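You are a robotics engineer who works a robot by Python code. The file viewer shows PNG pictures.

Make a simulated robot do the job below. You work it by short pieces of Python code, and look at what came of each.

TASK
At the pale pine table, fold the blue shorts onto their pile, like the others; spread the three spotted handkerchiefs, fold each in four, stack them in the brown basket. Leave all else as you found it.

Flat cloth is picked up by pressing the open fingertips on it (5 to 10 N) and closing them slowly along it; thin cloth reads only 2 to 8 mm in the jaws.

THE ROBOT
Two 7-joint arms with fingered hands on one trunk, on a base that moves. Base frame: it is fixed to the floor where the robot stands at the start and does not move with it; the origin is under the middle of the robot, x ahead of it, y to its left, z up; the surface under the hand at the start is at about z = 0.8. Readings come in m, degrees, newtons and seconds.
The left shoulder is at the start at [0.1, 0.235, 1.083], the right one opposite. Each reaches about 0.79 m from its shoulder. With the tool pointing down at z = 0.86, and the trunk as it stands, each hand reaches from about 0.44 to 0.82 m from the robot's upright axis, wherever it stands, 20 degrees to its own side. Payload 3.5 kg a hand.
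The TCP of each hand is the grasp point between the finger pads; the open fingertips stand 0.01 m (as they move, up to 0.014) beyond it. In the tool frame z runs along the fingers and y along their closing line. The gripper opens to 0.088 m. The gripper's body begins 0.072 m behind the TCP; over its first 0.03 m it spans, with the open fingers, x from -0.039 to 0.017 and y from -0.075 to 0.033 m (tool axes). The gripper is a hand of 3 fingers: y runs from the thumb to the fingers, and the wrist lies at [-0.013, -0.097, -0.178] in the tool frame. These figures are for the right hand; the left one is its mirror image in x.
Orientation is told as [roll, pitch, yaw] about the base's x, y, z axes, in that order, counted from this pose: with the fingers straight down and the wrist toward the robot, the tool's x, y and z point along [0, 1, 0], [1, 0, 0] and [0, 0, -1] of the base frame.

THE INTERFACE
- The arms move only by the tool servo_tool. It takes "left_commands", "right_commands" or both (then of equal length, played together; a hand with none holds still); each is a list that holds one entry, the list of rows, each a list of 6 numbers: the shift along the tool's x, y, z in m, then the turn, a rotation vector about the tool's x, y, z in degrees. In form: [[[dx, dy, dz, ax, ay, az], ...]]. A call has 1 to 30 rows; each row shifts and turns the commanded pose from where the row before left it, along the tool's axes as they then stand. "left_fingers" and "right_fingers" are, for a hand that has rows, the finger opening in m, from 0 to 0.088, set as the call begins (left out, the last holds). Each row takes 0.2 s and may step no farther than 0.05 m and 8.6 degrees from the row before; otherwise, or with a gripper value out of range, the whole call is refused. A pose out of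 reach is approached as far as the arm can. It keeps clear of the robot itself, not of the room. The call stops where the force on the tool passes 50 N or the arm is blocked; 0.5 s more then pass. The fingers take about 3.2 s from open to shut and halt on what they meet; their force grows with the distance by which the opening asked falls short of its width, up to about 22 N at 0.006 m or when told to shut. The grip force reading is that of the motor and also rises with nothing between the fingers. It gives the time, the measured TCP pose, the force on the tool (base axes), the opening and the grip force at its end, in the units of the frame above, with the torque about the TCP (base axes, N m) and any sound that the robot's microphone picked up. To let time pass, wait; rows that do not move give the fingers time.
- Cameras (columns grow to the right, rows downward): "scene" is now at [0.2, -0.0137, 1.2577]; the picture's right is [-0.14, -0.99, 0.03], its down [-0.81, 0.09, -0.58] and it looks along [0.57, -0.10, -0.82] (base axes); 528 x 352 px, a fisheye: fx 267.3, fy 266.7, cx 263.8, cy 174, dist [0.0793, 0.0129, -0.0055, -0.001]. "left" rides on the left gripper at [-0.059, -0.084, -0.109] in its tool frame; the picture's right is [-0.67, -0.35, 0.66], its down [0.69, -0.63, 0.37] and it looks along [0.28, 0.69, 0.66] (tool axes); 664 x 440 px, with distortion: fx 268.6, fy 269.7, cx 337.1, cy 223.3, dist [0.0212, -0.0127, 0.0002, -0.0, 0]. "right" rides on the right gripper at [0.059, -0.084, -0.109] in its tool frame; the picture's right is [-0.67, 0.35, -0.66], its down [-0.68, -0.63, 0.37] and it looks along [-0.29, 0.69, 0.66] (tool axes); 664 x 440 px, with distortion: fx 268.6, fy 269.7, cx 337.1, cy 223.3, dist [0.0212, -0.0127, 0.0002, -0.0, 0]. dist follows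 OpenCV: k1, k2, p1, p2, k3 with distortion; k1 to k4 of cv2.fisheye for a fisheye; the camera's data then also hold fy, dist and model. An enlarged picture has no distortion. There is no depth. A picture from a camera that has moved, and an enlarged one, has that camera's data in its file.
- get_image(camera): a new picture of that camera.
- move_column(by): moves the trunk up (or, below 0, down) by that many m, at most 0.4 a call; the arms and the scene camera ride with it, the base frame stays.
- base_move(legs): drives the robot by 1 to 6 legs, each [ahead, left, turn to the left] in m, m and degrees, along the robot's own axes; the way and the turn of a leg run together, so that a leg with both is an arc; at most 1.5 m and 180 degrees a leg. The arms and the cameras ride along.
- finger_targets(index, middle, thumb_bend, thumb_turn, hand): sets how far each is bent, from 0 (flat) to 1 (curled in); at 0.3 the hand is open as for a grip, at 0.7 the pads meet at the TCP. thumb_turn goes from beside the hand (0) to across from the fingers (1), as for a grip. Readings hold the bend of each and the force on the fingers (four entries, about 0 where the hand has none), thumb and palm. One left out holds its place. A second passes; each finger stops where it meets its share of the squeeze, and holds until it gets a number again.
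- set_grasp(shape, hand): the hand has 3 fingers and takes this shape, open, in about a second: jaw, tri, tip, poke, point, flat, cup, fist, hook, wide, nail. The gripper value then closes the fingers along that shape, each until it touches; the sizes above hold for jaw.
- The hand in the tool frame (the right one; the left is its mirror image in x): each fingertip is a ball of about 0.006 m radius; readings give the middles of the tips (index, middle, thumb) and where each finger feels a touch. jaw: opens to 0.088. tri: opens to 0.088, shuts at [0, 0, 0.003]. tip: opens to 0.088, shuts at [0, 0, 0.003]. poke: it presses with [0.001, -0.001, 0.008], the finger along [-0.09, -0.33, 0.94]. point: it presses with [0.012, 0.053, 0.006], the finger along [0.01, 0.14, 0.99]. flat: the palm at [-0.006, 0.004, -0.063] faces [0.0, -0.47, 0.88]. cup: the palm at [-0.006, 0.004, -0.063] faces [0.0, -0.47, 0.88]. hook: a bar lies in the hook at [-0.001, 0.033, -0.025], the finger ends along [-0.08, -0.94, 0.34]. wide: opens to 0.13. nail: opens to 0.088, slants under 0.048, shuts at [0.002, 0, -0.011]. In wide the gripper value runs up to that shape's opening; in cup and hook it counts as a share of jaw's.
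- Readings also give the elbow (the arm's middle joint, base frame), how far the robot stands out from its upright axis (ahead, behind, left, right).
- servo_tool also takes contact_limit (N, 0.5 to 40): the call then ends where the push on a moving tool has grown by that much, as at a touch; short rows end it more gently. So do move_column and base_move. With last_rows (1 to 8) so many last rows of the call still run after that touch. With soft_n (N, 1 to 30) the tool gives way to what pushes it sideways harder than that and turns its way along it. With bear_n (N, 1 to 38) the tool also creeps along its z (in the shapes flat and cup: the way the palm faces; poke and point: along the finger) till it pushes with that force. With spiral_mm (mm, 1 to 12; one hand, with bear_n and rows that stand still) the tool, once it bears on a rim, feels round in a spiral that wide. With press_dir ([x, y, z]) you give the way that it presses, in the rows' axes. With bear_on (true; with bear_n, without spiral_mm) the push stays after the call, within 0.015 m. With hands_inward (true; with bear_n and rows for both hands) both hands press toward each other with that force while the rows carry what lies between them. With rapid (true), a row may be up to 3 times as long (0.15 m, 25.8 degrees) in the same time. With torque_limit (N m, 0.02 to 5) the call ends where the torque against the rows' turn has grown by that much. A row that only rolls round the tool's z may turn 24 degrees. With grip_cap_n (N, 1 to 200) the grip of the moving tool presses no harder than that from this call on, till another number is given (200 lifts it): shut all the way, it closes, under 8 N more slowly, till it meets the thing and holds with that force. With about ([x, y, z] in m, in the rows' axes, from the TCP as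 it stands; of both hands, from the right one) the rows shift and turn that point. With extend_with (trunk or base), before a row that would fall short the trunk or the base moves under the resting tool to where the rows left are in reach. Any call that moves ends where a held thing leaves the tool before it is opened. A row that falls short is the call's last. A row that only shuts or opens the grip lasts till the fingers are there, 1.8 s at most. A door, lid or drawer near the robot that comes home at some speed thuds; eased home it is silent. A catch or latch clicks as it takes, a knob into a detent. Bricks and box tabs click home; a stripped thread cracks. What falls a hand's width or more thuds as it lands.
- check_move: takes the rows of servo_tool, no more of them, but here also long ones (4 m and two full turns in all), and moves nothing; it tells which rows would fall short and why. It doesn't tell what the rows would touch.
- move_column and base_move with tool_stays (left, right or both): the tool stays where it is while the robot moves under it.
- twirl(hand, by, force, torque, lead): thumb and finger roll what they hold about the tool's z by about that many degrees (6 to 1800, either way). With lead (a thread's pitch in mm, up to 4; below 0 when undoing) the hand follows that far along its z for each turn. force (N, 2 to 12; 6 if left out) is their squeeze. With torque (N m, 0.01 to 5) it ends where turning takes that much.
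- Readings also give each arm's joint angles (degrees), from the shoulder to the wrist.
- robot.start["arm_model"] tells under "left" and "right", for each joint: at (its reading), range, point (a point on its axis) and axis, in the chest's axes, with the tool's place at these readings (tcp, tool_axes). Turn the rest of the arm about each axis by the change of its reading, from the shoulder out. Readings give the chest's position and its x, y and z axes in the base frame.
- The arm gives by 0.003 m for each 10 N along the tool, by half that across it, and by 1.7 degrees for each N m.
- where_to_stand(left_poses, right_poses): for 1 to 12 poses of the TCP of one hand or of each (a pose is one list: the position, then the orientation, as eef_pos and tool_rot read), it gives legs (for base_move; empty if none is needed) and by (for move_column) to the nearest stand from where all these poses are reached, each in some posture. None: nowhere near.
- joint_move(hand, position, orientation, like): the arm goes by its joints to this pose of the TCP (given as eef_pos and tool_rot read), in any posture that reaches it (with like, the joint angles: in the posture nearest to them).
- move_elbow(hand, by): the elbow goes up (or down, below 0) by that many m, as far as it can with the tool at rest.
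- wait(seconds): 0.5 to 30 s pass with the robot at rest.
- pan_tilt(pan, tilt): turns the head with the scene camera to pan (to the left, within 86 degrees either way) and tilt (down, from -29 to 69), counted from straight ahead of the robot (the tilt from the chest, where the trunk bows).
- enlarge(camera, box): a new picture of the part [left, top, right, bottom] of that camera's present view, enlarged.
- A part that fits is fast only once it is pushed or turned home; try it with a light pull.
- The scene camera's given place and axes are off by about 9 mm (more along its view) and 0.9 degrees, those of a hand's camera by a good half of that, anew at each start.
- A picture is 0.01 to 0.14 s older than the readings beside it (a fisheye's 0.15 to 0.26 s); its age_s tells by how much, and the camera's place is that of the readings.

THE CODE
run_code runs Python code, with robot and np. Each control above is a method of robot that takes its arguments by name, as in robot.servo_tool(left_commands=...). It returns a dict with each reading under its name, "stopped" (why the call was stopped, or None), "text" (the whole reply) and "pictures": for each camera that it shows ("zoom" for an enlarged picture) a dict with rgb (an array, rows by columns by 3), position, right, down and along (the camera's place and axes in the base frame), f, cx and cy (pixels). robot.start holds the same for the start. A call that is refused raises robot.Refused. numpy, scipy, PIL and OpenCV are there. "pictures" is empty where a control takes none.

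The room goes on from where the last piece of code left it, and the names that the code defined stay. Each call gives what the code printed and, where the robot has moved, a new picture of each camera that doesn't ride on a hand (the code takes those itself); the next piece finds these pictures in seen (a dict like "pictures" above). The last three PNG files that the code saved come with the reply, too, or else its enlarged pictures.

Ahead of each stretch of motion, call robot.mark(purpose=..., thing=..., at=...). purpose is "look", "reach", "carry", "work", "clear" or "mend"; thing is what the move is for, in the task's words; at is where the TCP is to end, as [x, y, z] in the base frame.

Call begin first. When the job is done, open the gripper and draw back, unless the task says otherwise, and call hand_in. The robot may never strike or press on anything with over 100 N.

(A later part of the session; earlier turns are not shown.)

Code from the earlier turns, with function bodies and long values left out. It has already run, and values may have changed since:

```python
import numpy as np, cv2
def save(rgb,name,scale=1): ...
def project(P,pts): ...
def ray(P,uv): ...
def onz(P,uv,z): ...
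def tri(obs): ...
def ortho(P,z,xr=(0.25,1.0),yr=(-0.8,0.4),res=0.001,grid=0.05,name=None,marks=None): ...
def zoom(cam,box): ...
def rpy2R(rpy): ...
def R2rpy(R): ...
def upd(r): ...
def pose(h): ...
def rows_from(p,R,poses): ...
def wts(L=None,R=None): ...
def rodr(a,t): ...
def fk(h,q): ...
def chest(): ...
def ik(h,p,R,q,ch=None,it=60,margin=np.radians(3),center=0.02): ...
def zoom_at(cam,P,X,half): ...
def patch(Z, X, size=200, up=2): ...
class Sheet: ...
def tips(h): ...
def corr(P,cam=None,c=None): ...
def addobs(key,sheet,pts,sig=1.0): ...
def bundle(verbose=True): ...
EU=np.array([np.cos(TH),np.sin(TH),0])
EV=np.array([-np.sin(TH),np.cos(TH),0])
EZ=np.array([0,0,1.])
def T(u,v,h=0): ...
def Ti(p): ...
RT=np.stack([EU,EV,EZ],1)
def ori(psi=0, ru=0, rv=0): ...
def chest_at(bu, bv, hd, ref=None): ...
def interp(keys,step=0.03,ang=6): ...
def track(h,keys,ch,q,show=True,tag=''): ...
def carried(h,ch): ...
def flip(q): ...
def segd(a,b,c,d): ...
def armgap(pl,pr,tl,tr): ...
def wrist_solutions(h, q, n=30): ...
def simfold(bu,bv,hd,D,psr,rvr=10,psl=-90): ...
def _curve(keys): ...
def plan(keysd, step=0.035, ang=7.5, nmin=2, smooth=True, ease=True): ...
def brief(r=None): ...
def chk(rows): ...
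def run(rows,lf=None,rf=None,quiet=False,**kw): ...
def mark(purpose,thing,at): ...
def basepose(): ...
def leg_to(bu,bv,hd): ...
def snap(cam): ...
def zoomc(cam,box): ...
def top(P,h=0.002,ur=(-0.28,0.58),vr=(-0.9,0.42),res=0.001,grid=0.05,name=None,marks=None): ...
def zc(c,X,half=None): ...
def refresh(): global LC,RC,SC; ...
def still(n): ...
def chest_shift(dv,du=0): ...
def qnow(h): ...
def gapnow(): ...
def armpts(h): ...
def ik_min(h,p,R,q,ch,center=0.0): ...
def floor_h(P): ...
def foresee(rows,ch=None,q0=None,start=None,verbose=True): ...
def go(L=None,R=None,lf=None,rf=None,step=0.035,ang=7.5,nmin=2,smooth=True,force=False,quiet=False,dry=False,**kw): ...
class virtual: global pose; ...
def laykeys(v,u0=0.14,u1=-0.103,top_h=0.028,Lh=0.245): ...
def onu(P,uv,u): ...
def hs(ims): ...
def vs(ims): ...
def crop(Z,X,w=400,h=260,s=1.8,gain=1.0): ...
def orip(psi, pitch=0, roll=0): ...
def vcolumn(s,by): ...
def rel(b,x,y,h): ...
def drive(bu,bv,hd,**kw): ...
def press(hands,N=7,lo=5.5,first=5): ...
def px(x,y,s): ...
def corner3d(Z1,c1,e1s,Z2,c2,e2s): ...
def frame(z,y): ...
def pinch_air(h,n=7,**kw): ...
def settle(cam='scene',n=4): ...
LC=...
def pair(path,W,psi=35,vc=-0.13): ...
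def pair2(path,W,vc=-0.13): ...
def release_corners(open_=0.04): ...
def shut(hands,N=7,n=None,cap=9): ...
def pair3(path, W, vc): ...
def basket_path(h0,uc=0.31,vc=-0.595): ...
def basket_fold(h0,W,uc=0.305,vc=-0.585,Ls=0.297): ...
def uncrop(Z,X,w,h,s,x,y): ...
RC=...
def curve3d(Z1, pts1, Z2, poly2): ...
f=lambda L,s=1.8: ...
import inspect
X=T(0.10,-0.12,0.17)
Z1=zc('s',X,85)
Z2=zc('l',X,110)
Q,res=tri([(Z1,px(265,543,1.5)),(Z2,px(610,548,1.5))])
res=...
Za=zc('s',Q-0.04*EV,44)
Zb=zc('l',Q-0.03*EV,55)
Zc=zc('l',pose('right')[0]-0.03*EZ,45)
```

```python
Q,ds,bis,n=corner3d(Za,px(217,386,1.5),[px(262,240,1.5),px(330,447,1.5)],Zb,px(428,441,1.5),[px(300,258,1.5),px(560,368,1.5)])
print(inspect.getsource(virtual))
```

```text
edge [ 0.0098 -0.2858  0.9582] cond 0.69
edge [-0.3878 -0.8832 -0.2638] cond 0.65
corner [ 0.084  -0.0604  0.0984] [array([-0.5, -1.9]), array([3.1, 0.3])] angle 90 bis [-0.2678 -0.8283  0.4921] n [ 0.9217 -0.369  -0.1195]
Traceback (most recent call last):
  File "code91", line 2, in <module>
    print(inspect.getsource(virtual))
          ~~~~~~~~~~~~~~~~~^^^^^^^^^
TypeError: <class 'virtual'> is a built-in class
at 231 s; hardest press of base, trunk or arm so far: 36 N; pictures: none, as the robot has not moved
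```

```python
Gq=Q+0.013*ds[1]+0.022*ds[0]
for zz,yy in [((-0.1,-0.95,-0.3),(1,-0.1,0)),((-0.0,-0.9,-0.43),(1,0,0)),((-0.2,-0.9,-0.38),(1,-0.2,0))]:
    Rg=frame(RT@np.array(zz),RT@np.array(yy))
    print('---',zz,Ti(Gq))
    V=virtual();V.go(L=[(Gq-0.065*Rg[:,2],Rg)]);print([np.round(np.degrees(s[0])).astype(int).tolist() for s in V.last['left']][::2])
    V.go(L=[(Gq,Rg)])
    W=0.25;vc=-0.11
    V.go(L=[(T(0.12,-0.03,0.17),frame(RT@np.array([0,-0.8,-0.6]),EU)),(T(0.17,vc+W/2,0.21),orip(-5,15))],R=[(T(0.13,-0.19,0.33),orip(10,35)),(T(0.17,vc-W/2,0.21),orip(-40,12))])
    print([np.round(np.degrees(s[0])).astype(int).tolist() for s in V.last['left']][::2])
    print([np.round(np.degrees(s[0])).astype(int).tolist() for s in V.last['right']][::2])
    path=[(0.175,0.143,12),(0.125,0.11,13),(0.06,0.055,13),(0.025,0.019,12)]
    V.go(L=[(T(u,vc+W/2,h),orip(0,p)) for u,h,p in path],R=[(T(u,vc-W/2,h),orip(-45,p)) for u,h,p in path])
```

```text
--- (-0.1, -0.95, -0.3) [ 0.0792 -0.0781  0.1161]
foresee {'left': {'arm': 0.177, 'cam': 0.207, 'err': np.float64(0.0), 'q': [60, 69, -55, 103, 141, -16, 22], 'elb': [-0.21, 0.35, 0.22]}, 'right': {'arm': 0.373, 'cam': 0.387, 'err': np.float64(0.0), 'q': [126, 60, -87, 112, 50, -59, 105], 'elb': [-0.16, -0.49, 0.44]}} gap 0.224
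[[18, 80, -4, 123, 118, -13, -29], [28, 84, -17, 121, 120, -9, -19], [41, 84, -33, 119, 123, -7, -8], [51, 82, -44, 115, 127, -8, 2], [57, 77, -51, 110, 132, -11, 11], [60, 72, -54, 105, 139, -14, 19], [60, 69, -55, 103, 141, -16, 22]]
foresee {'left': {'arm': 0.158, 'cam': 0.205, 'err': np.float64(0.0), 'q': [71, 64, -71, 104, 134, -1, 24], 'elb': [-0.17, 0.32, 0.23]}, 'right': {'arm': 0.373, 'cam': 0.387, 'err': np.float64(0.0), 'q': [126, 60, -87, 112, 50, -59, 105], 'elb': [-0.16, -0.49, 0.44]}} gap 0.196
foresee {'left': {'arm': 0.166, 'cam': 0.212, 'err': np.float64(0.002), 'q': [148, 48, -143, 98, 75, -29, 102], 'elb': [-0.18, 0.17, 0.51]}, 'right': {'arm': 0.34, 'cam': 0.299, 'err': np.float64(0.0), 'q': [126, 37, -104, 78, 106, -104, 138], 'elb': [-0.11, -0.38, 0.42]}} gap 0.069
[[75, 66, -74, 105, 135, -1, 24], [102, 71, -101, 105, 140, 1, 29], [129, 66, -128, 102, 144, 1, 31], [141, 58, -141, 98, 119, -2, 57], [144, 55, -142, 98, 80, -14, 96], [147, 50, -143, 98, 76, -25, 100], [148, 48, -143, 98, 75, -29, 102]]
[[126, 61, -87, 112, 51, -59, 106], [127, 62, -90, 112, 59, -66, 107], [128, 59, -93, 109, 68, -77, 113], [129, 54, -97, 103, 78, -87, 123], [129, 48, -100, 95, 89, -95, 131], [127, 41, -103, 83, 101, -101, 136], [126, 37, -104, 78, 106, -104, 138]]
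foresee {'left': {'arm': 0.173, 'cam': 0.108, 'err': np.float64(0.0), 'q': [125, 48, -136, 127, 44, -72, 159], 'elb': [-0.12, 0.19, 0.41]}, 'right': {'arm': 0.183, 'cam': 0.108, 'err': np.float64(0.009), 'q': [138, 14, -141, 104, 108, -69, 169], 'elb': [-0.13, -0.26, 0.43]}} gap 0.051
--- (-0.0, -0.9, -0.43) [ 0.0792 -0.0781  0.1161]
foresee {'left': {'arm': 0.209, 'cam': 0.207, 'err': np.float64(0.0), 'q': [89, 78, -89, 112, 161, 4, 2], 'elb': [-0.2, 0.34, 0.31]}, 'right': {'arm': 0.373, 'cam': 0.387, 'err': np.float64(0.0), 'q': [126, 60, -87, 112, 50, -59, 105], 'elb': [-0.16, -0.49, 0.44]}} gap 0.194
[[18, 80, -4, 123, 118, -12, -28], [31, 89, -23, 123, 117, -2, -18], [58, 92, -55, 123, 127, 5, -15], [75, 89, -73, 121, 141, 7, -15], [84, 85, -83, 118, 152, 7, -11], [88, 80, -88, 114, 161, 5, -4], [89, 78, -89, 112, 161, 4, 2]]
foresee {'left': {'arm': 0.181, 'cam': 0.216, 'err': np.float64(0.0), 'q': [91, 67, -93, 111, 159, 15, -2], 'elb': [-0.16, 0.31, 0.3]}, 'right': {'arm': 0.373, 'cam': 0.387, 'err': np.float64(0.0), 'q': [126, 60, -87, 112, 50, -59, 105], 'elb': [-0.16, -0.49, 0.44]}} gap 0.172
foresee {'left': {'arm': 0.189, 'cam': 0.222, 'err': np.float64(0.009), 'q': [148, 48, -143, 98, 75, -30, 102], 'elb': [-0.17, 0.17, 0.5]}, 'right': {'arm': 0.34, 'cam': 0.299, 'err': np.float64(0.0), 'q': [126, 37, -104, 78, 106, -104, 138], 'elb': [-0.11, -0.38, 0.42]}} gap 0.069
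[[93, 68, -95, 111, 160, 14, -2], [112, 70, -111, 106, 161, 5, 9], [130, 65, -130, 102, 161, 1, 15], [141, 58, -142, 98, 161, -1, 15], [144, 55, -141, 98, 81, -15, 95], [147, 51, -142, 98, 77, -25, 100], [148, 48, -143, 98, 75, -30, 102]]
[[126, 61, -87, 112, 51, -60, 106], [127, 62, -90, 112, 59, -67, 107], [128, 59, -94, 108, 69, -78, 114], [129, 54, -97, 103, 79, -88, 124], [128, 48, -100, 94, 90, -95, 131], [127, 41, -103, 83, 101, -101, 137], [126, 37, -104, 78, 106, -104, 138]]
foresee {'left': {'arm': 0.173, 'cam': 0.108, 'err': np.float64(0.0), 'q': [124, 48, -135, 127, 44, -72, 159], 'elb': [-0.12, 0.19, 0.41]}, 'right': {'arm': 0.183, 'cam': 0.108, 'err': np.float64(0.009), 'q': [138, 14, -141, 104, 109, -69, 169], 'elb': [-0.13, -0.26, 0.43]}} gap 0.051
--- (-0.2, -0.9, -0.38) [ 0.0792 -0.0781  0.1161]
foresee {'left': {'arm': 0.198, 'cam': 0.207, 'err': np.float64(0.0), 'q': [64, 67, -54, 97, 141, -29, 26], 'elb': [-0.2, 0.34, 0.22]}, 'right': {'arm': 0.373, 'cam': 0.387, 'err': np.float64(0.0), 'q': [126, 60, -87, 112, 50, -59, 105], 'elb': [-0.16, -0.49, 0.44]}} gap 0.212
[[18, 80, -4, 123, 118, -13, -28], [30, 84, -18, 121, 120, -10, -18], [45, 85, -34, 117, 122, -11, -5], [54, 81, -44, 113, 125, -15, 6], [60, 75, -50, 107, 131, -21, 16], [63, 70, -53, 100, 138, -26, 23], [64, 67, -54, 97, 141, -29, 26]]
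foresee {'left': {'arm': 0.173, 'cam': 0.213, 'err': np.float64(0.0), 'q': [70, 63, -65, 100, 130, -16, 31], 'elb': [-0.17, 0.32, 0.22]}, 'right': {'arm': 0.373, 'cam': 0.387, 'err': np.float64(0.0), 'q': [126, 60, -87, 112, 50, -59, 105], 'elb': [-0.16, -0.49, 0.44]}} gap 0.192
foresee {'left': {'arm': 0.181, 'cam': 0.219, 'err': np.float64(0.001), 'q': [148, 48, -143, 98, 75, -29, 103], 'elb': [-0.18, 0.17, 0.51]}, 'right': {'arm': 0.34, 'cam': 0.299, 'err': np.float64(0.0), 'q': [126, 37, -104, 78, 106, -104, 138], 'elb': [-0.11, -0.38, 0.42]}} gap 0.069
[[73, 64, -68, 101, 128, -14, 33], [100, 71, -96, 103, 119, -6, 50], [131, 65, -131, 102, 119, 2, 57], [142, 57, -143, 99, 110, -2, 67], [145, 55, -142, 98, 81, -14, 96], [147, 50, -143, 98, 76, -24, 100], [148, 48, -143, 98, 75, -29, 103]]
[[126, 61, -87, 112, 51, -59, 106], [127, 62, -90, 112, 59, -66, 107], [128, 59, -94, 109, 69, -77, 114], [129, 54, -97, 103, 79, -87, 123], [128, 48, -100, 95, 89, -95, 131], [127, 41, -103, 83, 101, -101, 136], [126, 37, -104, 78, 106, -104, 138]]
foresee {'left': {'arm': 0.173, 'cam': 0.108, 'err': np.float64(0.0), 'q': [125, 47, -136, 127, 44, -71, 159], 'elb': [-0.12, 0.19, 0.41]}, 'right': {'arm': 0.183, 'cam': 0.108, 'err': np.float64(0.009), 'q': [138, 14, -140, 104, 108, -69, 169], 'elb': [-0.13, -0.26, 0.43]}} gap 0.051
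at 231 s; hardest press of base, trunk or arm so far: 36 N; pictures: none, as the robot has not moved
```

```python
Rg=frame(RT@np.array((-0.2,-0.9,-0.38)),RT@np.array((1,-0.2,0)))
def qs(V,h,k=2): print(h[0],[np.round(np.degrees(s[0])).astype(int).tolist() for s in V.last[h]][::k])
for RLm,RLe,RLl,psr in [(ori(-15,-50,0),ori(-15,-30,5),ori(-10,-20,8),-25),(ori(-30,-45,0),ori(-25,-25,0),ori(-15,-15,5),-30)]:
    print('---')
    V=virtual();V.go(L=[(Gq-0.065*Rg[:,2],Rg)],verbose=False);V.go(L=[(Gq,Rg)],verbose=False)
    W=0.25;vc=-0.15
    V.go(L=[(T(0.12,-0.05,0.17),RLm),(T(0.175,vc+W/2,0.20),RLe)],R=[(T(0.13,-0.21,0.32),orip(5,32)),(T(0.175,vc-W/2,0.20),orip(psr,14))])
    qs(V,'left');qs(V,'right')
    path=[(0.175,0.143,12),(0.125,0.11,13),(0.06,0.055,13),(0.025,0.019,12)]
    V.go(L=[(T(u,vc+W/2,h),RLe if h>0.1 else RLl) for u,h,p in path],R=[(T(u,vc-W/2,h),orip(psr,p)) for u,h,p in path]);qs(V,'left')
```

```text
---
foresee {'left': {'arm': 0.179, 'cam': 0.217, 'err': np.float64(0.0), 'q': [120, 63, -110, 90, 109, -19, 51], 'elb': [-0.15, 0.26, 0.41]}, 'right': {'arm': 0.322, 'cam': 0.285, 'err': np.float64(0.0), 'q': [123, 50, -102, 91, 89, -89, 124], 'elb': [-0.12, -0.45, 0.41]}} gap 0.133
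l [[72, 63, -67, 101, 129, -15, 32], [86, 68, -80, 102, 120, -10, 38], [109, 69, -104, 101, 109, -2, 47], [115, 67, -107, 97, 110, -10, 49], [119, 65, -109, 92, 110, -17, 50], [120, 63, -110, 90, 109, -19, 51]]
r [[126, 61, -87, 112, 51, -60, 106], [128, 62, -90, 112, 60, -67, 107], [129, 62, -94, 110, 70, -77, 112], [127, 59, -98, 105, 78, -84, 118], [124, 53, -101, 96, 86, -88, 123], [123, 50, -102, 91, 89, -89, 124]]
foresee {'left': {'arm': 0.162, 'cam': 0.123, 'err': np.float64(0.0), 'q': [85, 67, -92, 125, 33, -56, 124], 'elb': [-0.16, 0.31, 0.28]}, 'right': {'arm': 0.173, 'cam': 0.108, 'err': np.float64(0.0), 'q': [111, 47, -115, 122, 74, -102, 169], 'elb': [-0.1, -0.46, 0.35]}} gap 0.107
l [[120, 63, -111, 90, 108, -18, 51], [120, 59, -119, 90, 96, -8, 59], [104, 67, -101, 103, 58, -20, 93], [95, 68, -93, 115, 45, -40, 110], [88, 67, -92, 123, 37, -54, 121], [85, 67, -92, 125, 33, -56, 124]]
---
foresee {'left': {'arm': 0.177, 'cam': 0.216, 'err': np.float64(0.0), 'q': [101, 62, -78, 83, 115, -43, 36], 'elb': [-0.14, 0.27, 0.34]}, 'right': {'arm': 0.323, 'cam': 0.285, 'err': np.float64(0.0), 'q': [123, 48, -103, 88, 92, -93, 129], 'elb': [-0.12, -0.44, 0.42]}} gap 0.129
l [[71, 63, -66, 100, 129, -16, 31], [76, 65, -67, 100, 124, -17, 29], [81, 67, -68, 99, 119, -19, 26], [86, 67, -71, 97, 114, -23, 27], [94, 66, -75, 92, 114, -31, 32], [99, 63, -77, 86, 115, -40, 35], [101, 62, -78, 83, 115, -43, 36]]
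r [[126, 61, -87, 112, 51, -59, 105], [128, 62, -89, 112, 58, -65, 106], [129, 62, -92, 112, 65, -72, 109], [129, 60, -95, 109, 73, -80, 114], [128, 56, -99, 103, 81, -87, 122], [125, 51, -102, 93, 89, -92, 128], [123, 48, -103, 88, 92, -93, 129]]
foresee {'left': {'arm': 0.173, 'cam': 0.125, 'err': np.float64(0.0), 'q': [81, 66, -84, 124, 44, -57, 107], 'elb': [-0.16, 0.32, 0.26]}, 'right': {'arm': 0.159, 'cam': 0.108, 'err': np.float64(0.0), 'q': [91, 49, -91, 120, 81, -125, 169], 'elb': [-0.11, -0.49, 0.27]}} gap 0.103
l [[100, 62, -79, 83, 114, -42, 35], [96, 60, -80, 84, 110, -37, 34], [95, 66, -85, 97, 93, -29, 48], [91, 67, -85, 112, 61, -42, 87], [84, 66, -84, 122, 48, -55, 104], [81, 66, -84, 124, 44, -57, 107]]
at 231 s; hardest press of base, trunk or arm so far: 36 N; pictures: none, as the robot has not moved
```

```python
mark('mend','green handkerchief',Gq)
go(L=[(Gq-0.06*Rg[:,2],Rg)],lf=0.034)
refresh()
Za=zc('s',Q,44);Zb=zc('l',Q,80)
def dots(Z,pts,s=1.0,gain=1.2):
    im=np.ascontiguousarray(np.clip(Z['rgb']*gain,0,255).astype(np.uint8))
    if s!=1: im=cv2.resize(im,None,fx=s,fy=s,interpolation=cv2.INTER_CUBIC)
    for X,c in pts:
        uv=(project(Z,X)[0]+0.5)*s-0.5;cv2.circle(im,(int(round(uv[0])),int(round(uv[1]))),3,c,-1)
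    return im
tp=tips('left')+0.06*Rg[:,2]
pts=[(Q,(255,0,0)),(Gq,(255,255,0))]+[(t,(0,0,255)) for t in tp]
save(hs([dots(Za,pts),dots(Zb,pts)]),'a.png',1.2)
```

```text
l uvh [ 0.091  -0.0244  0.1391] rpy [-67.4   0.2 -12.7] F [-0.3, 4.0, 3.6] open 0.0358 grip 0.1 ff [0.0, 0.0, 0.1, 0.0, 0.0, 0.0] q [ 65  68 -55  99 140 -27  26]
r uvh [ 0.1106 -0.1295  0.3689] rpy [ -0.1 -44.7  25.2] F [0.9, 1.6, -1.1] open 0.0 grip 9.0 ff [0.0, 0.1, 0.0, 0.0, 0.0, 0.0] q [128  61 -87 113  50 -59 106]
t 234.3 base [0.0842, -0.1306, -7.5] chest [0.13, -0.1382, 1.0771]
   left joints allow a turn about the tool's z of : [90.0, -110.0]
   hardest press of base, trunk or arm so far : 36 N
   stops so far : 2
at 234 s; hardest press of base, trunk or arm so far: 36 N; pictures: scene, a.png
```

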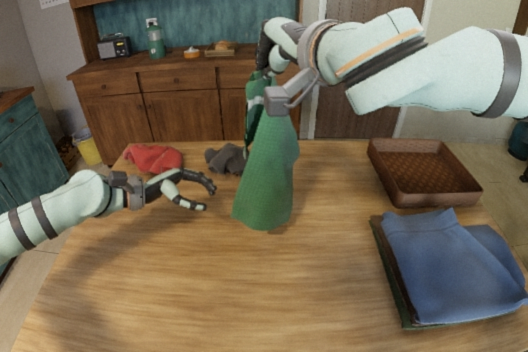

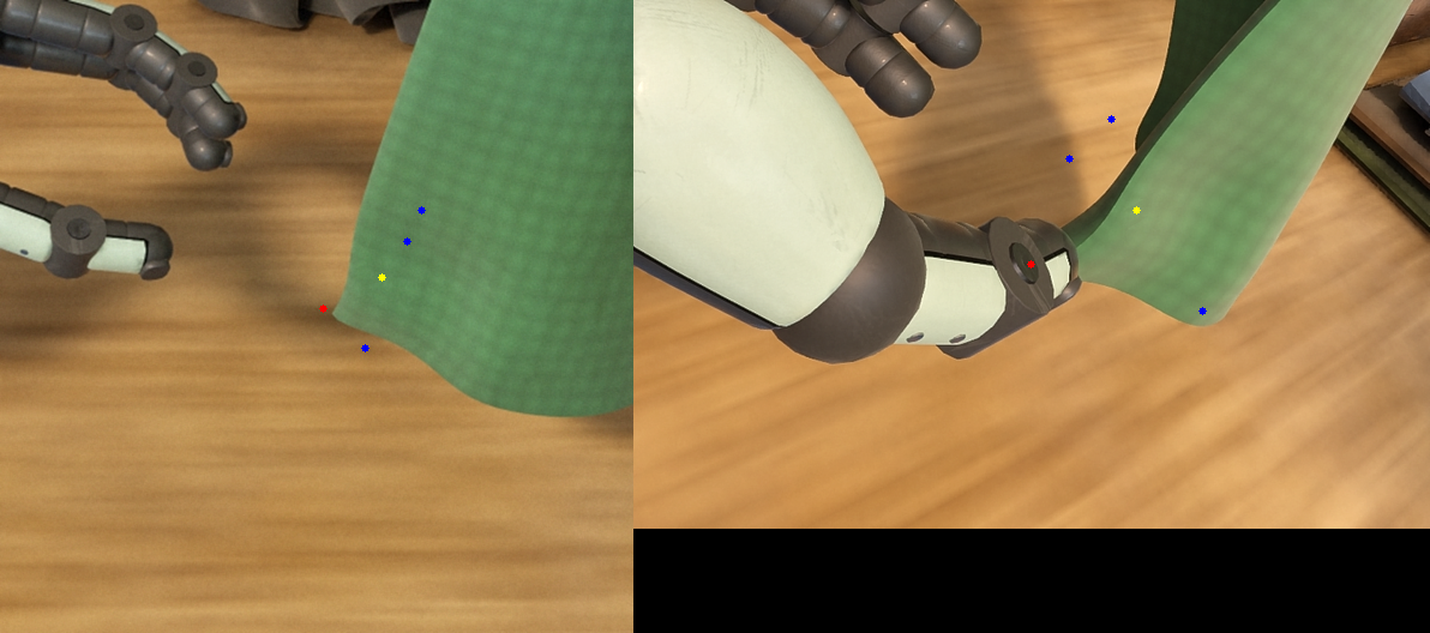

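```python
go(L=[(Gq-0.002*EV,Rg)],quiet=True)
pinch_air('left',8,grip_cap_n=9)
refresh()
Za=zc('s',Gq,44);Zb=zc('l',Gq,80)
save(hs([dots(Za,[]),dots(Zb,[])]),'a.png',1.2)
```

```text
left grip 9.1 gap 0.0127 dist [0.0146 0.0162] [[-0.0059, 0.0031, 0.0044], [0.0104, 0.0019, 0.0037], [-0.0002, -0.0102, 0.0022]] None
at 239 s; hardest press of base, trunk or arm so far: 36 N; pictures: scene, a.png
```

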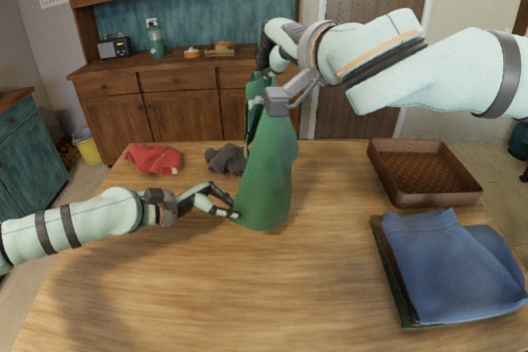

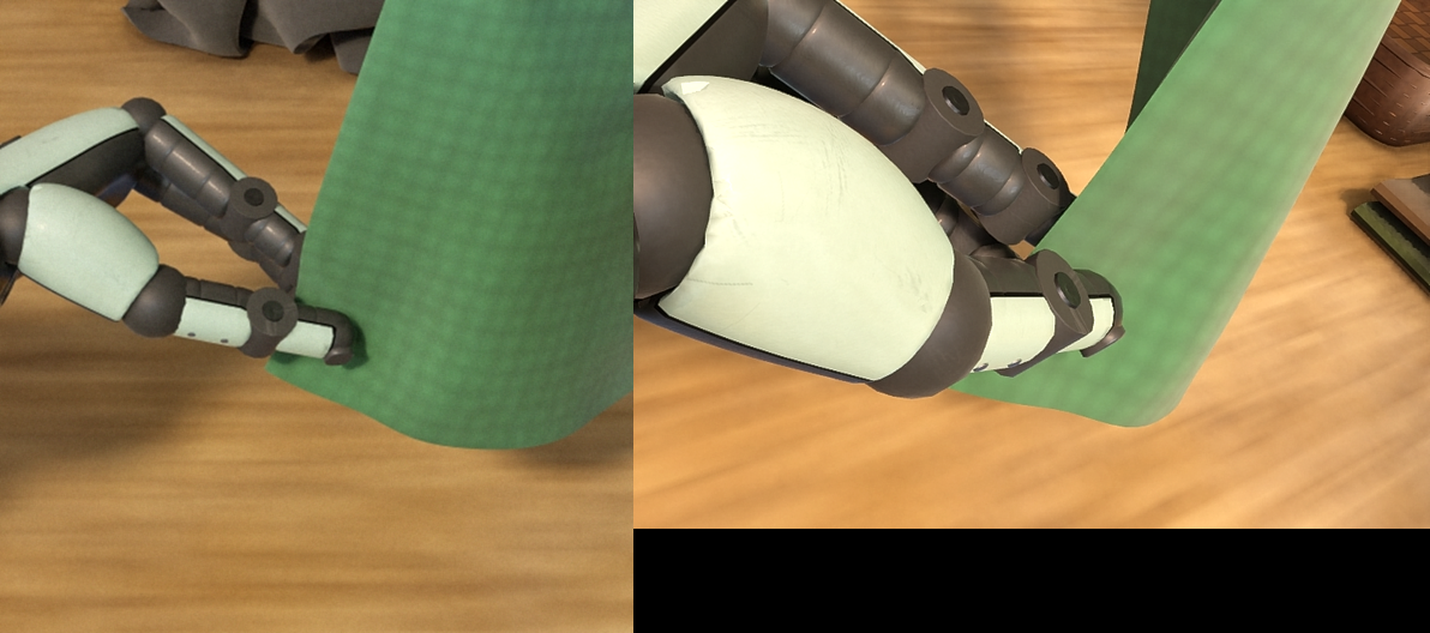

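```python
W=0.256;vc=-0.15
RLm,RLe,RLl=ori(-30,-45,0),ori(-25,-25,0),ori(-15,-15,5)
mark('mend','green handkerchief',T(0.185,vc+W/2,0.20))
go(L=[(T(0.125,-0.045,0.15),RLm),(T(0.185,vc+W/2,0.20),RLe)],R=[(T(0.14,-0.215,0.325),orip(3,32)),(T(0.185,vc-W/2,0.20),orip(-25,14))],step=0.025)
refresh()
X=T(0.185,vc,0.12)
Za=zc('s',X,100)
save(Za['rgb'],'a.png',1.6);save(hs([LC['rgb'],RC['rgb']]),'b.png',1.1)
```

```text
l uvh [ 0.1859 -0.0236  0.2012] rpy [-23.1 -10.4 -23. ] F [-0.4, -1.2, -1.4] open 0.0 grip 9.4 ff [0.1, 0.0, 0.1, 0.1, 0.0, 0.0] q [101  61 -78  81 117 -44  34]
r uvh [ 0.1852 -0.2772  0.1997] rpy [  0.1 -14.  -25.1] F [-0.3, 5.5, 1.3] open 0.0 grip 9.2 ff [0.0, 0.1, 0.0, 0.0, 0.0, 0.1] q [ 123   50 -102   89   89  -89  123]
t 242.6 base [0.0842, -0.1306, -7.5] chest [0.1304, -0.1385, 1.0775]
   left joints allow a turn about the tool's z of : [60.0, -110.0]
   right joints allow a turn about the tool's z of : [70.0, -140.0]
   hardest press of base, trunk or arm so far : 36 N
   stops so far : 2
at 243 s; hardest press of base, trunk or arm so far: 36 N; pictures: scene, a.png, b.png
```

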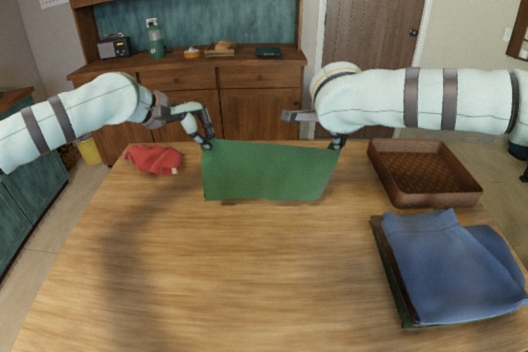

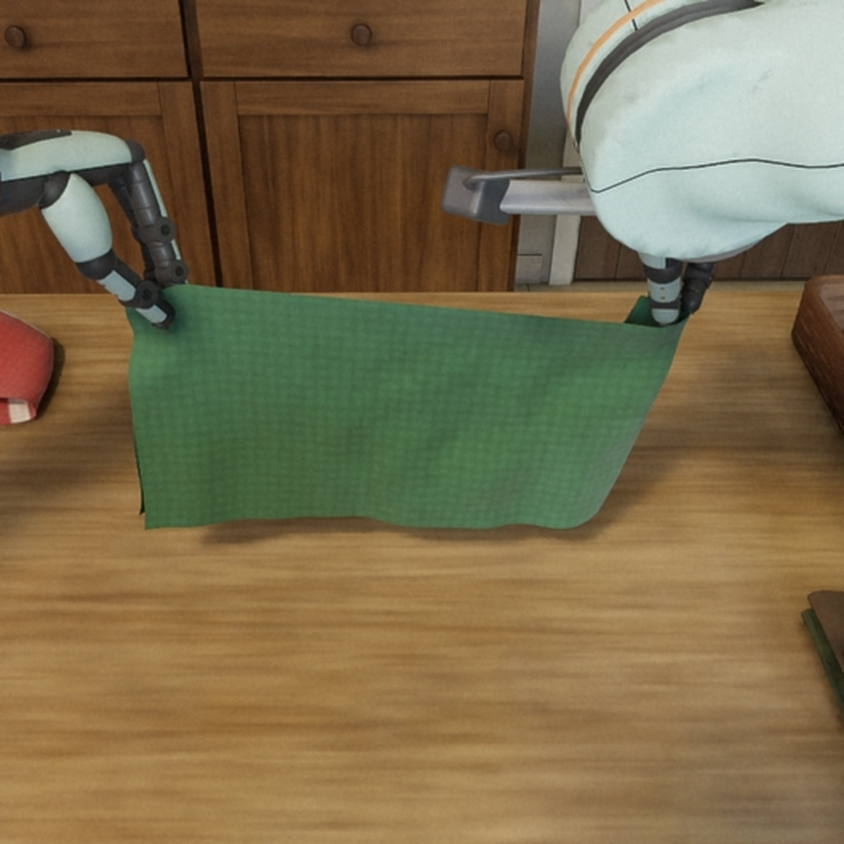

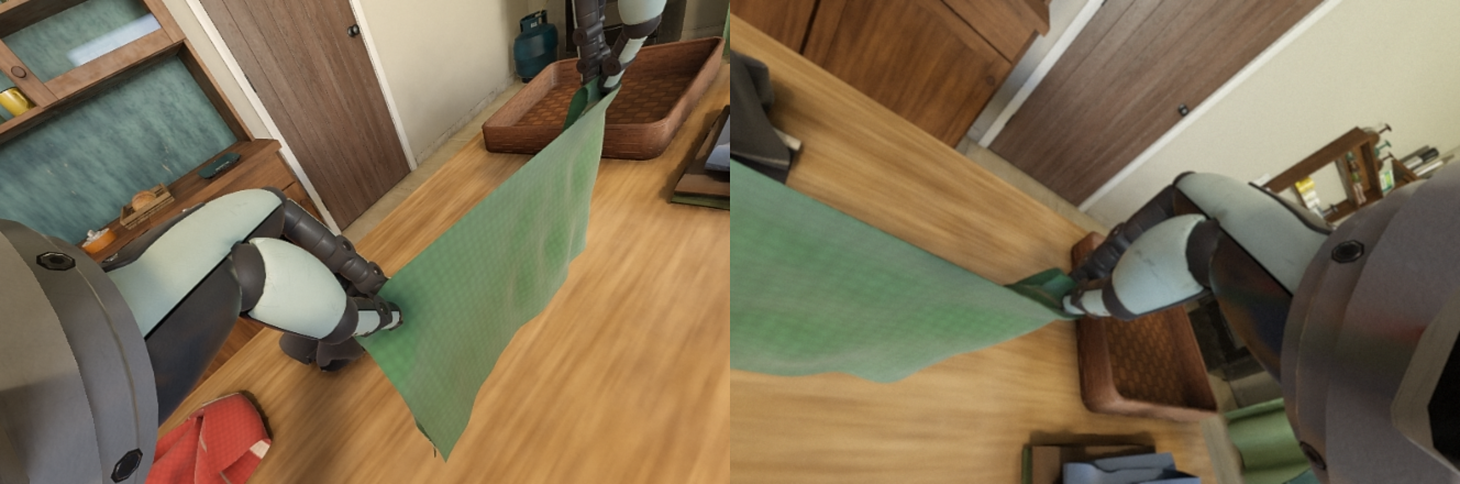

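```python
path=[(0.188,0.14,13),(0.14,0.108,13),(0.08,0.056,13),(0.048,0.02,12)]
Lk=[(T(u+(0.006 if h<0.1 else 0),vc+W/2,h-0.002),RLe if h>0.1 else RLl) for u,h,p in path]
Rk=[(T(u,vc-W/2,h),orip(-22,p)) for u,h,p in path]
mark('mend','green handkerchief',Lk[-1][0])
go(L=Lk,R=Rk,step=0.022)
refresh()
X=T(0.12,vc,0.0)
Za=zc('s',X,90);Zb=zc('r',T(0.10,vc-0.11,0.01),130)
save(Za['rgb'],'a.png',1.6);save(Zb['rgb'],'b.png',1.6)
```

```text
l uvh [ 0.0547 -0.0214  0.0186] rpy [-13.3  -9.  -14.2] F [0.6, -1.3, 4.3] open 0.0 grip 9.4 ff [0.0, 0.1, 0.1, 0.1, 0.0, 0.1] q [ 82  66 -83 119  46 -53 102]
r uvh [ 0.048  -0.2792  0.021 ] rpy [  0.1 -12.4 -22.2] F [1.7, 5.3, 1.8] open 0.0 grip 8.9 ff [0.0, 0.0, 0.1, 0.0, 0.0, 0.1] q [ 110   49 -114  120   70  -98  162]
t 246.6 base [0.0842, -0.1306, -7.5] chest [0.1295, -0.1384, 1.077]
   left joints allow a turn about the tool's z of : [330.0, -60.0]
   right joints allow a turn about the tool's z of : [10.0, -360.0]
   hardest press of base, trunk or arm so far : 36 N
   stops so far : 2
at 247 s; hardest press of base, trunk or arm so far: 36 N; pictures: scene, a.png, b.png
```

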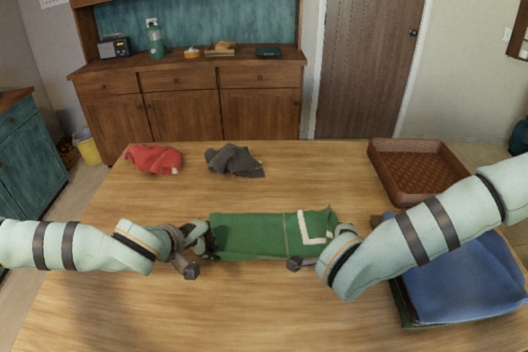

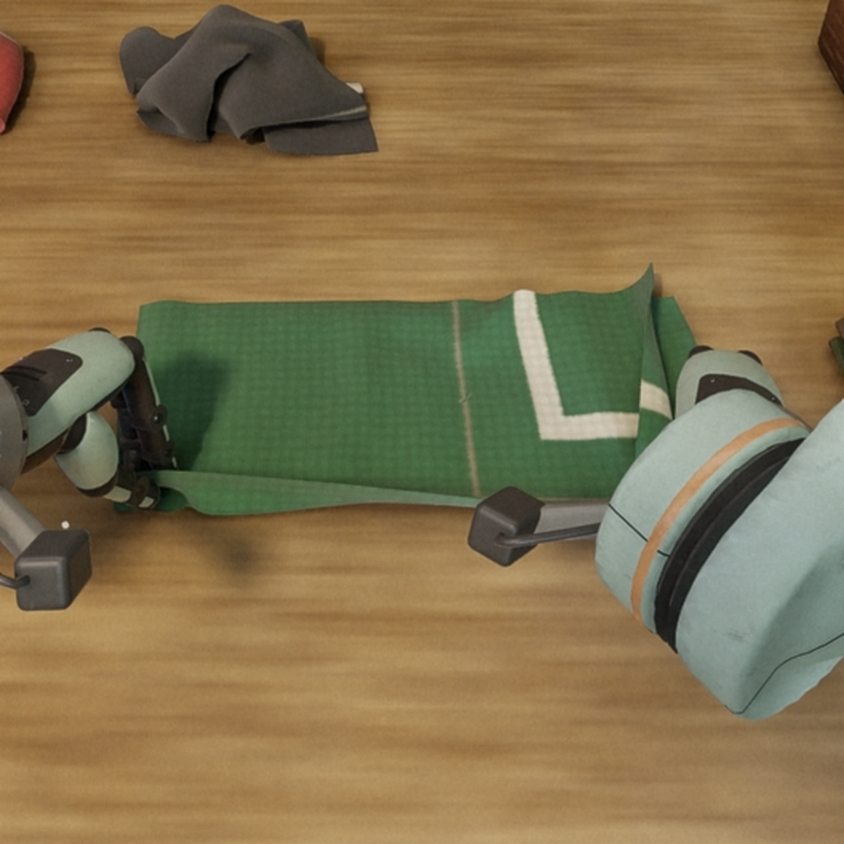

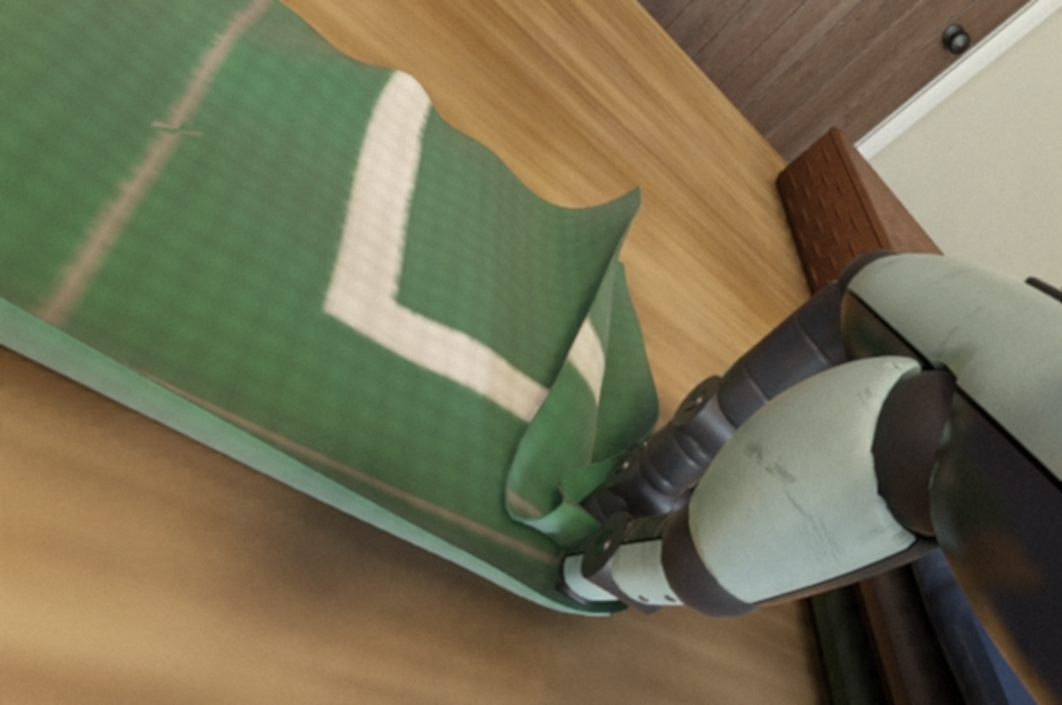

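```python
pr,Rr=pose('right');pl,Rl=pose('left')
mark('clear','green handkerchief',pr-0.05*EV+0.05*EZ)
go(R=[(pr-0.006*EV-0.002*EZ,Rr)],rf=0.03,nmin=5,quiet=True)
go(R=[(pr-0.035*EV-0.004*EZ+0.004*EU,Rr),(pr-0.05*EV+0.012*EZ+0.006*EU,orip(-15,12)),(pr-0.045*EV+0.06*EZ+0.006*EU,orip(0,12))],step=0.014)
refresh()
Za=zc('s',X,90);Zb=zc('r',T(0.10,vc-0.11,0.01),130)
save(Za['rgb'],'a.png',1.6);save(Zb['rgb'],'b.png',1.6)
```

```text
l uvh [ 0.0535 -0.0208  0.0178] rpy [-13.3  -8.9 -14.3] F [1.2, 3.2, 3.6] open 0.0 grip 9.1 ff [0.0, 0.1, 0.1, 0.0, 0.1, 0.1] q [ 82  66 -83 119  45 -52 102]
r uvh [ 0.0536 -0.3249  0.0803] rpy [ -0.2 -11.6  -0.2] F [0.5, -0.6, -1.6] open 0.0293 grip 0.1 ff [0.0, 0.0, 0.0, 0.0, 0.1, 0.0] q [ 116   72 -115  128   53  -68  125]
t 251.6 base [0.0842, -0.1306, -7.5] chest [0.1292, -0.1388, 1.0775]
   right joints allow a turn about the tool's z of : [40.0, -60.0]
   hardest press of base, trunk or arm so far : 36 N
   stops so far : 2
at 252 s; hardest press of base, trunk or arm so far: 36 N; pictures: scene, a.png, b.png
```

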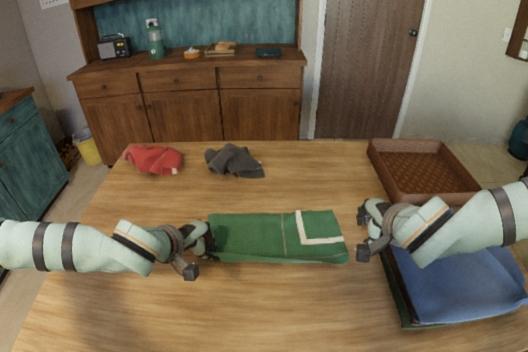

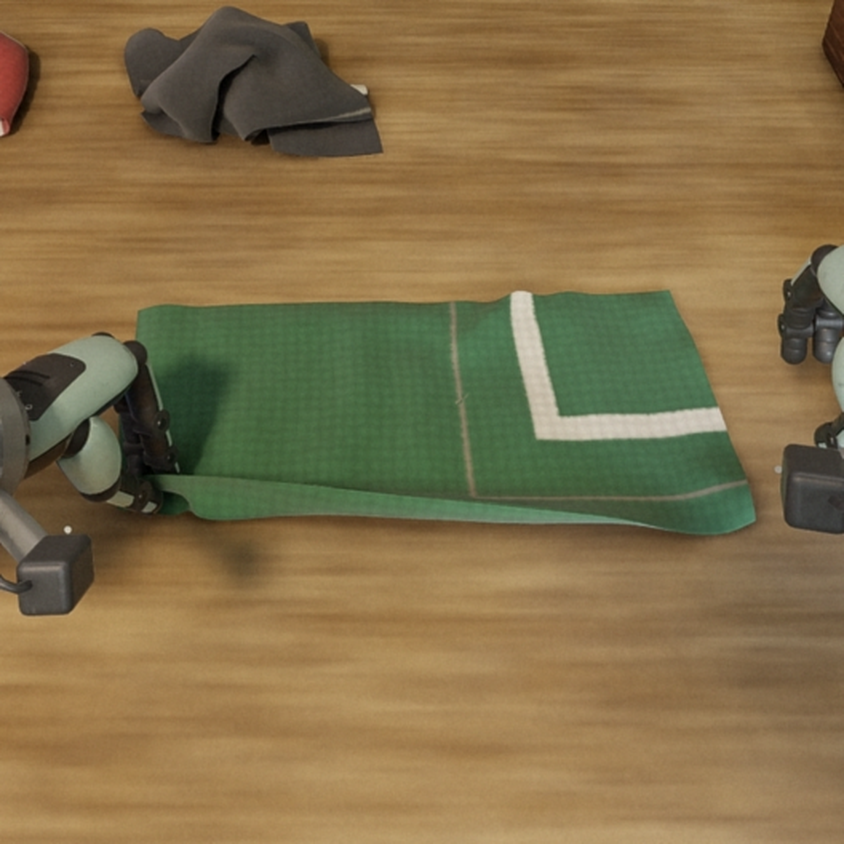

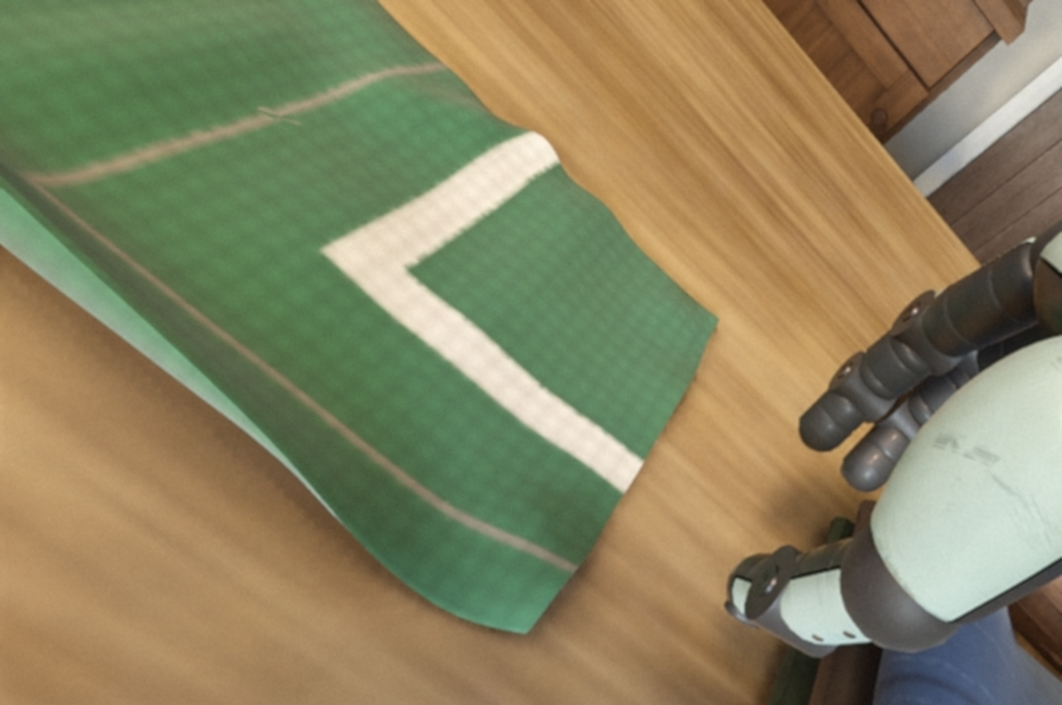

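```python
pl,Rl=pose('left');pr,Rr=pose('right')
WAITL=(T(0.15,0.085,0.075),orip(-65,35))
mark('clear','green handkerchief',WAITL[0])
V=virtual();V.go(L=[(pl-0.012*EU-0.001*EZ,Rl)],verbose=False)
Lk=[(pl-0.045*EU-0.001*EZ,Rl),(pl-0.055*EU+0.025*EZ+0.02*EV,ori(-20,-15,8)),(T(0.06,0.06,0.08),orip(-45,25)),WAITL]
print(V.go(L=Lk));qs(V,'left')
```

```text
foresee {'left': {'arm': 0.165, 'cam': 0.116, 'err': np.float64(0.0), 'q': [92, 68, -105, 74, 10, 50, 52], 'elb': [-0.16, 0.31, 0.3]}, 'right': {'arm': 0.175, 'cam': 0.17, 'err': np.float64(0.0), 'q': [116, 72, -115, 127, 52, -67, 124], 'elb': [-0.18, -0.56, 0.39]}} gap 0.199
True
l [[80, 66, -83, 122, 44, -55, 105], [79, 75, -82, 133, 39, -54, 104], [81, 85, -84, 129, 33, -30, 84], [89, 85, -94, 115, 29, -2, 62], [94, 75, -105, 89, 16, 34, 55], [92, 68, -105, 74, 10, 50, 52]]
at 252 s; hardest press of base, trunk or arm so far: 36 N; pictures: none, as the robot has not moved
```

```python
go(L=[(pl-0.012*EU-0.001*EZ,Rl)],lf=0.035,nmin=5,quiet=True)
WAITL=(T(0.13,0.085,0.075),orip(-58,33))
Lk=[(pl-0.045*EU-0.001*EZ,Rl),(pl-0.055*EU+0.025*EZ+0.02*EV,ori(-20,-15,8)),(T(0.05,0.06,0.08),orip(-42,25)),WAITL]
Rk=[(pr+0.01*EV,Rr),(pr+0.03*EV+0.005*EZ,orip(5,10)),(T(0.045,-0.21,0.085),orip(14,7)),(T(0.035,-0.11,0.075),orip(22,4))]
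mark('reach','green handkerchief',Rk[-1][0])
go(L=Lk,R=Rk,rf=0.03,step=0.028)
refresh()
Za=zc('s',T(0.11,-0.1,0),90);Zb=zc('r',T(0.05,-0.03,0.01),130);Zc=zc('l',T(0.11,-0.01,0.0),130)
save(Za['rgb'],'a.png',1.6);save(hs([Zb['rgb'],Zc['rgb']]),'b.png',1.1)
top(SC,0.003,(-0.06,0.28),(-0.38,0.1),0.0005,0.02,'t.png')
```

```text
l uvh [0.1299 0.0861 0.0742] rpy [  0.  -32.5 -57.6] F [-1.0, 1.1, 2.7] open 0.034 grip 0.1 ff [0.1, 0.0, 0.0, 0.0, 0.1, 0.1] q [ 90  77 -98  89  12  31  59]
r uvh [ 0.0345 -0.1089  0.0758] rpy [ 0.2 -4.2 22. ] F [-1.0, -1.4, 1.7] open 0.0293 grip 0.0 ff [0.1, 0.1, 0.0, 0.1, 0.1, 0.0] q [ 121   40 -107  112   68  -60  113]
t 256.2 base [0.0842, -0.1306, -7.5] chest [0.1304, -0.1377, 1.0764]
   left joints allow a turn about the tool's z of : [280.0, -130.0]
   right joints allow a turn about the tool's z of : [80.0, -30.0]
   hardest press of base, trunk or arm so far : 36 N
   stops so far : 2
at 256 s; hardest press of base, trunk or arm so far: 36 N; pictures: scene, a.png, b.png, t.png
```

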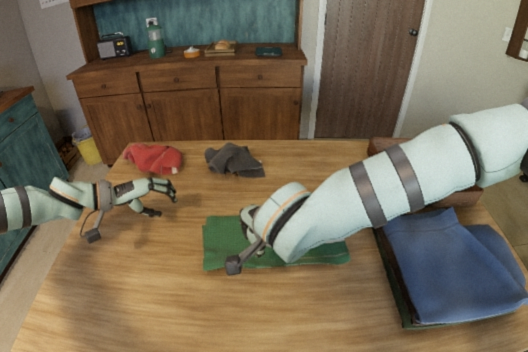

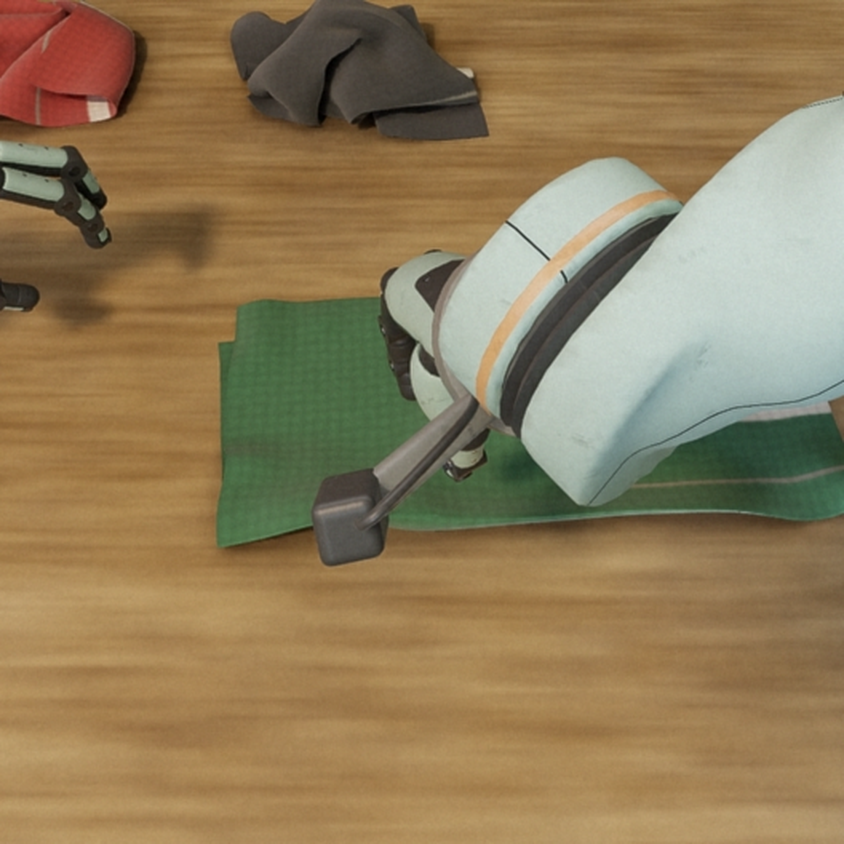

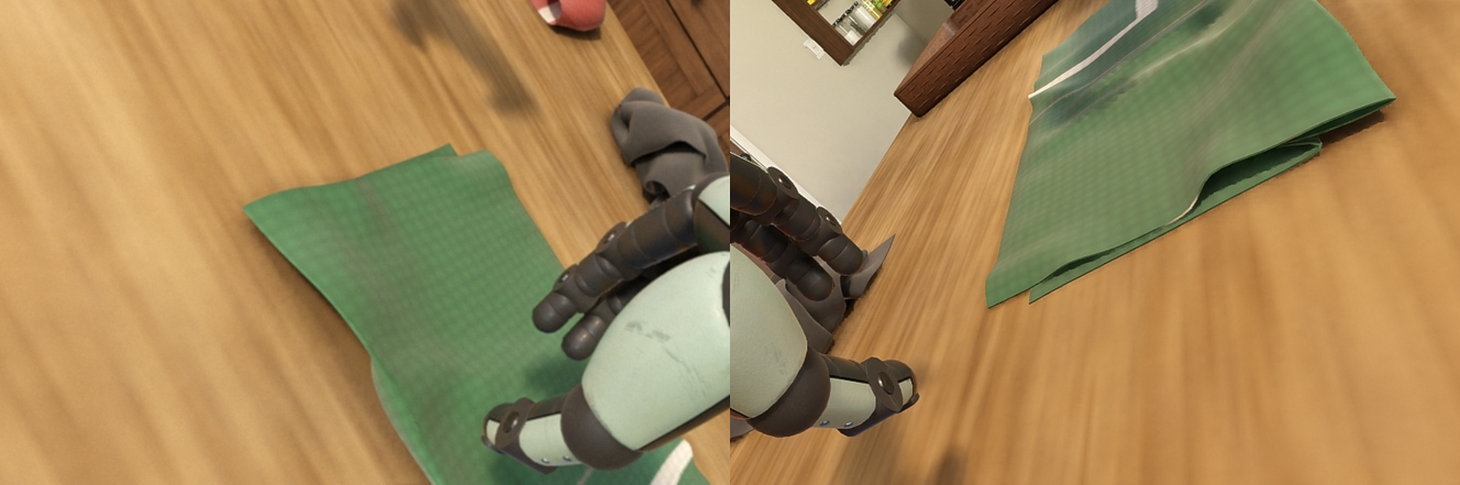

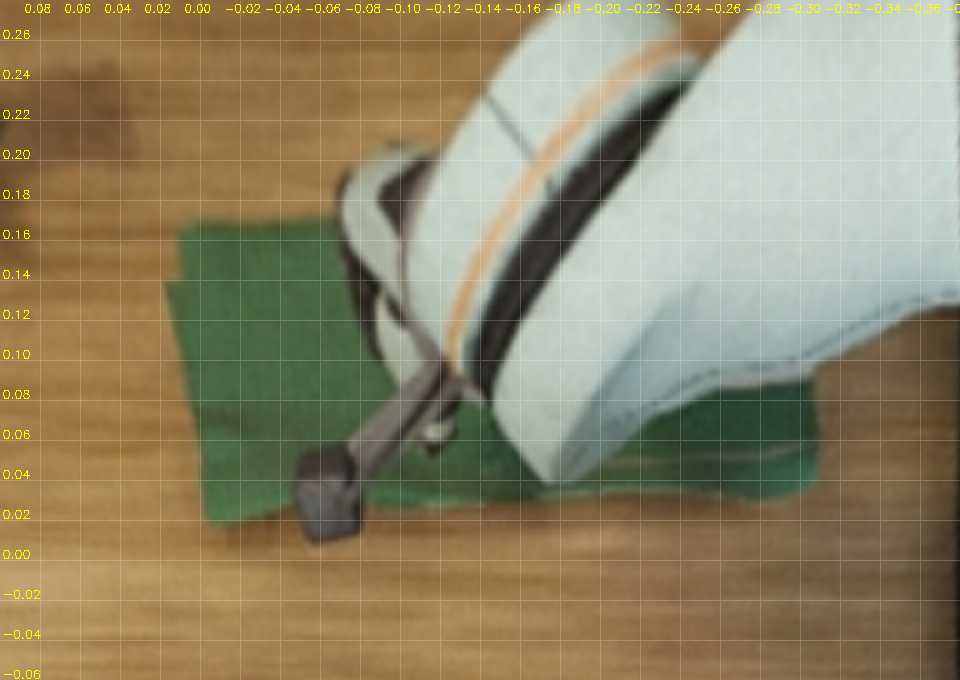

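```python
Qn,res=tri([(Za,px(219,546,1.6)),(Zb,px(243,208,1.1)),(Zc,px(1394-730.4,99,1.1))]);print('Q',Ti(Qn),res)
Bt,res=tri([(Za,px(239,305,1.6)),(Zc,px(987-730.4,307,1.1))]);print('Btop',Ti(Bt),res)
Bb,res=tri([(Za,px(219,343,1.6)),(Zb,px(450,144,1.1)),(Zc,px(1031-730.4,303,1.1))]);print('Bbot',Ti(Bb),res)
Zd=zc('l',T(0.05,0.0,0.01),60);Ze=zc('r',T(0.03,-0.03,0.01),70)
save(hs([dots(Zd,[]),dots(Ze,[])]),'a.png',1.15)
```

```text
Q [ 0.0138 -0.0069  0.0086] [array([-0.5, -0.5]), array([-0.1,  1.2]), array([ 0.4, -0.3])]
Btop [0.1636 0.0097 0.0034] [array([0. , 0.3]), array([-0.6, -0. ])]
Bbot [0.1371 0.0164 0.0026] [array([-0.1,  0.1]), array([-0.2,  0.2]), array([-0.5, -0.2])]
at 256 s; hardest press of base, trunk or arm so far: 36 N; pictures: a.png
```

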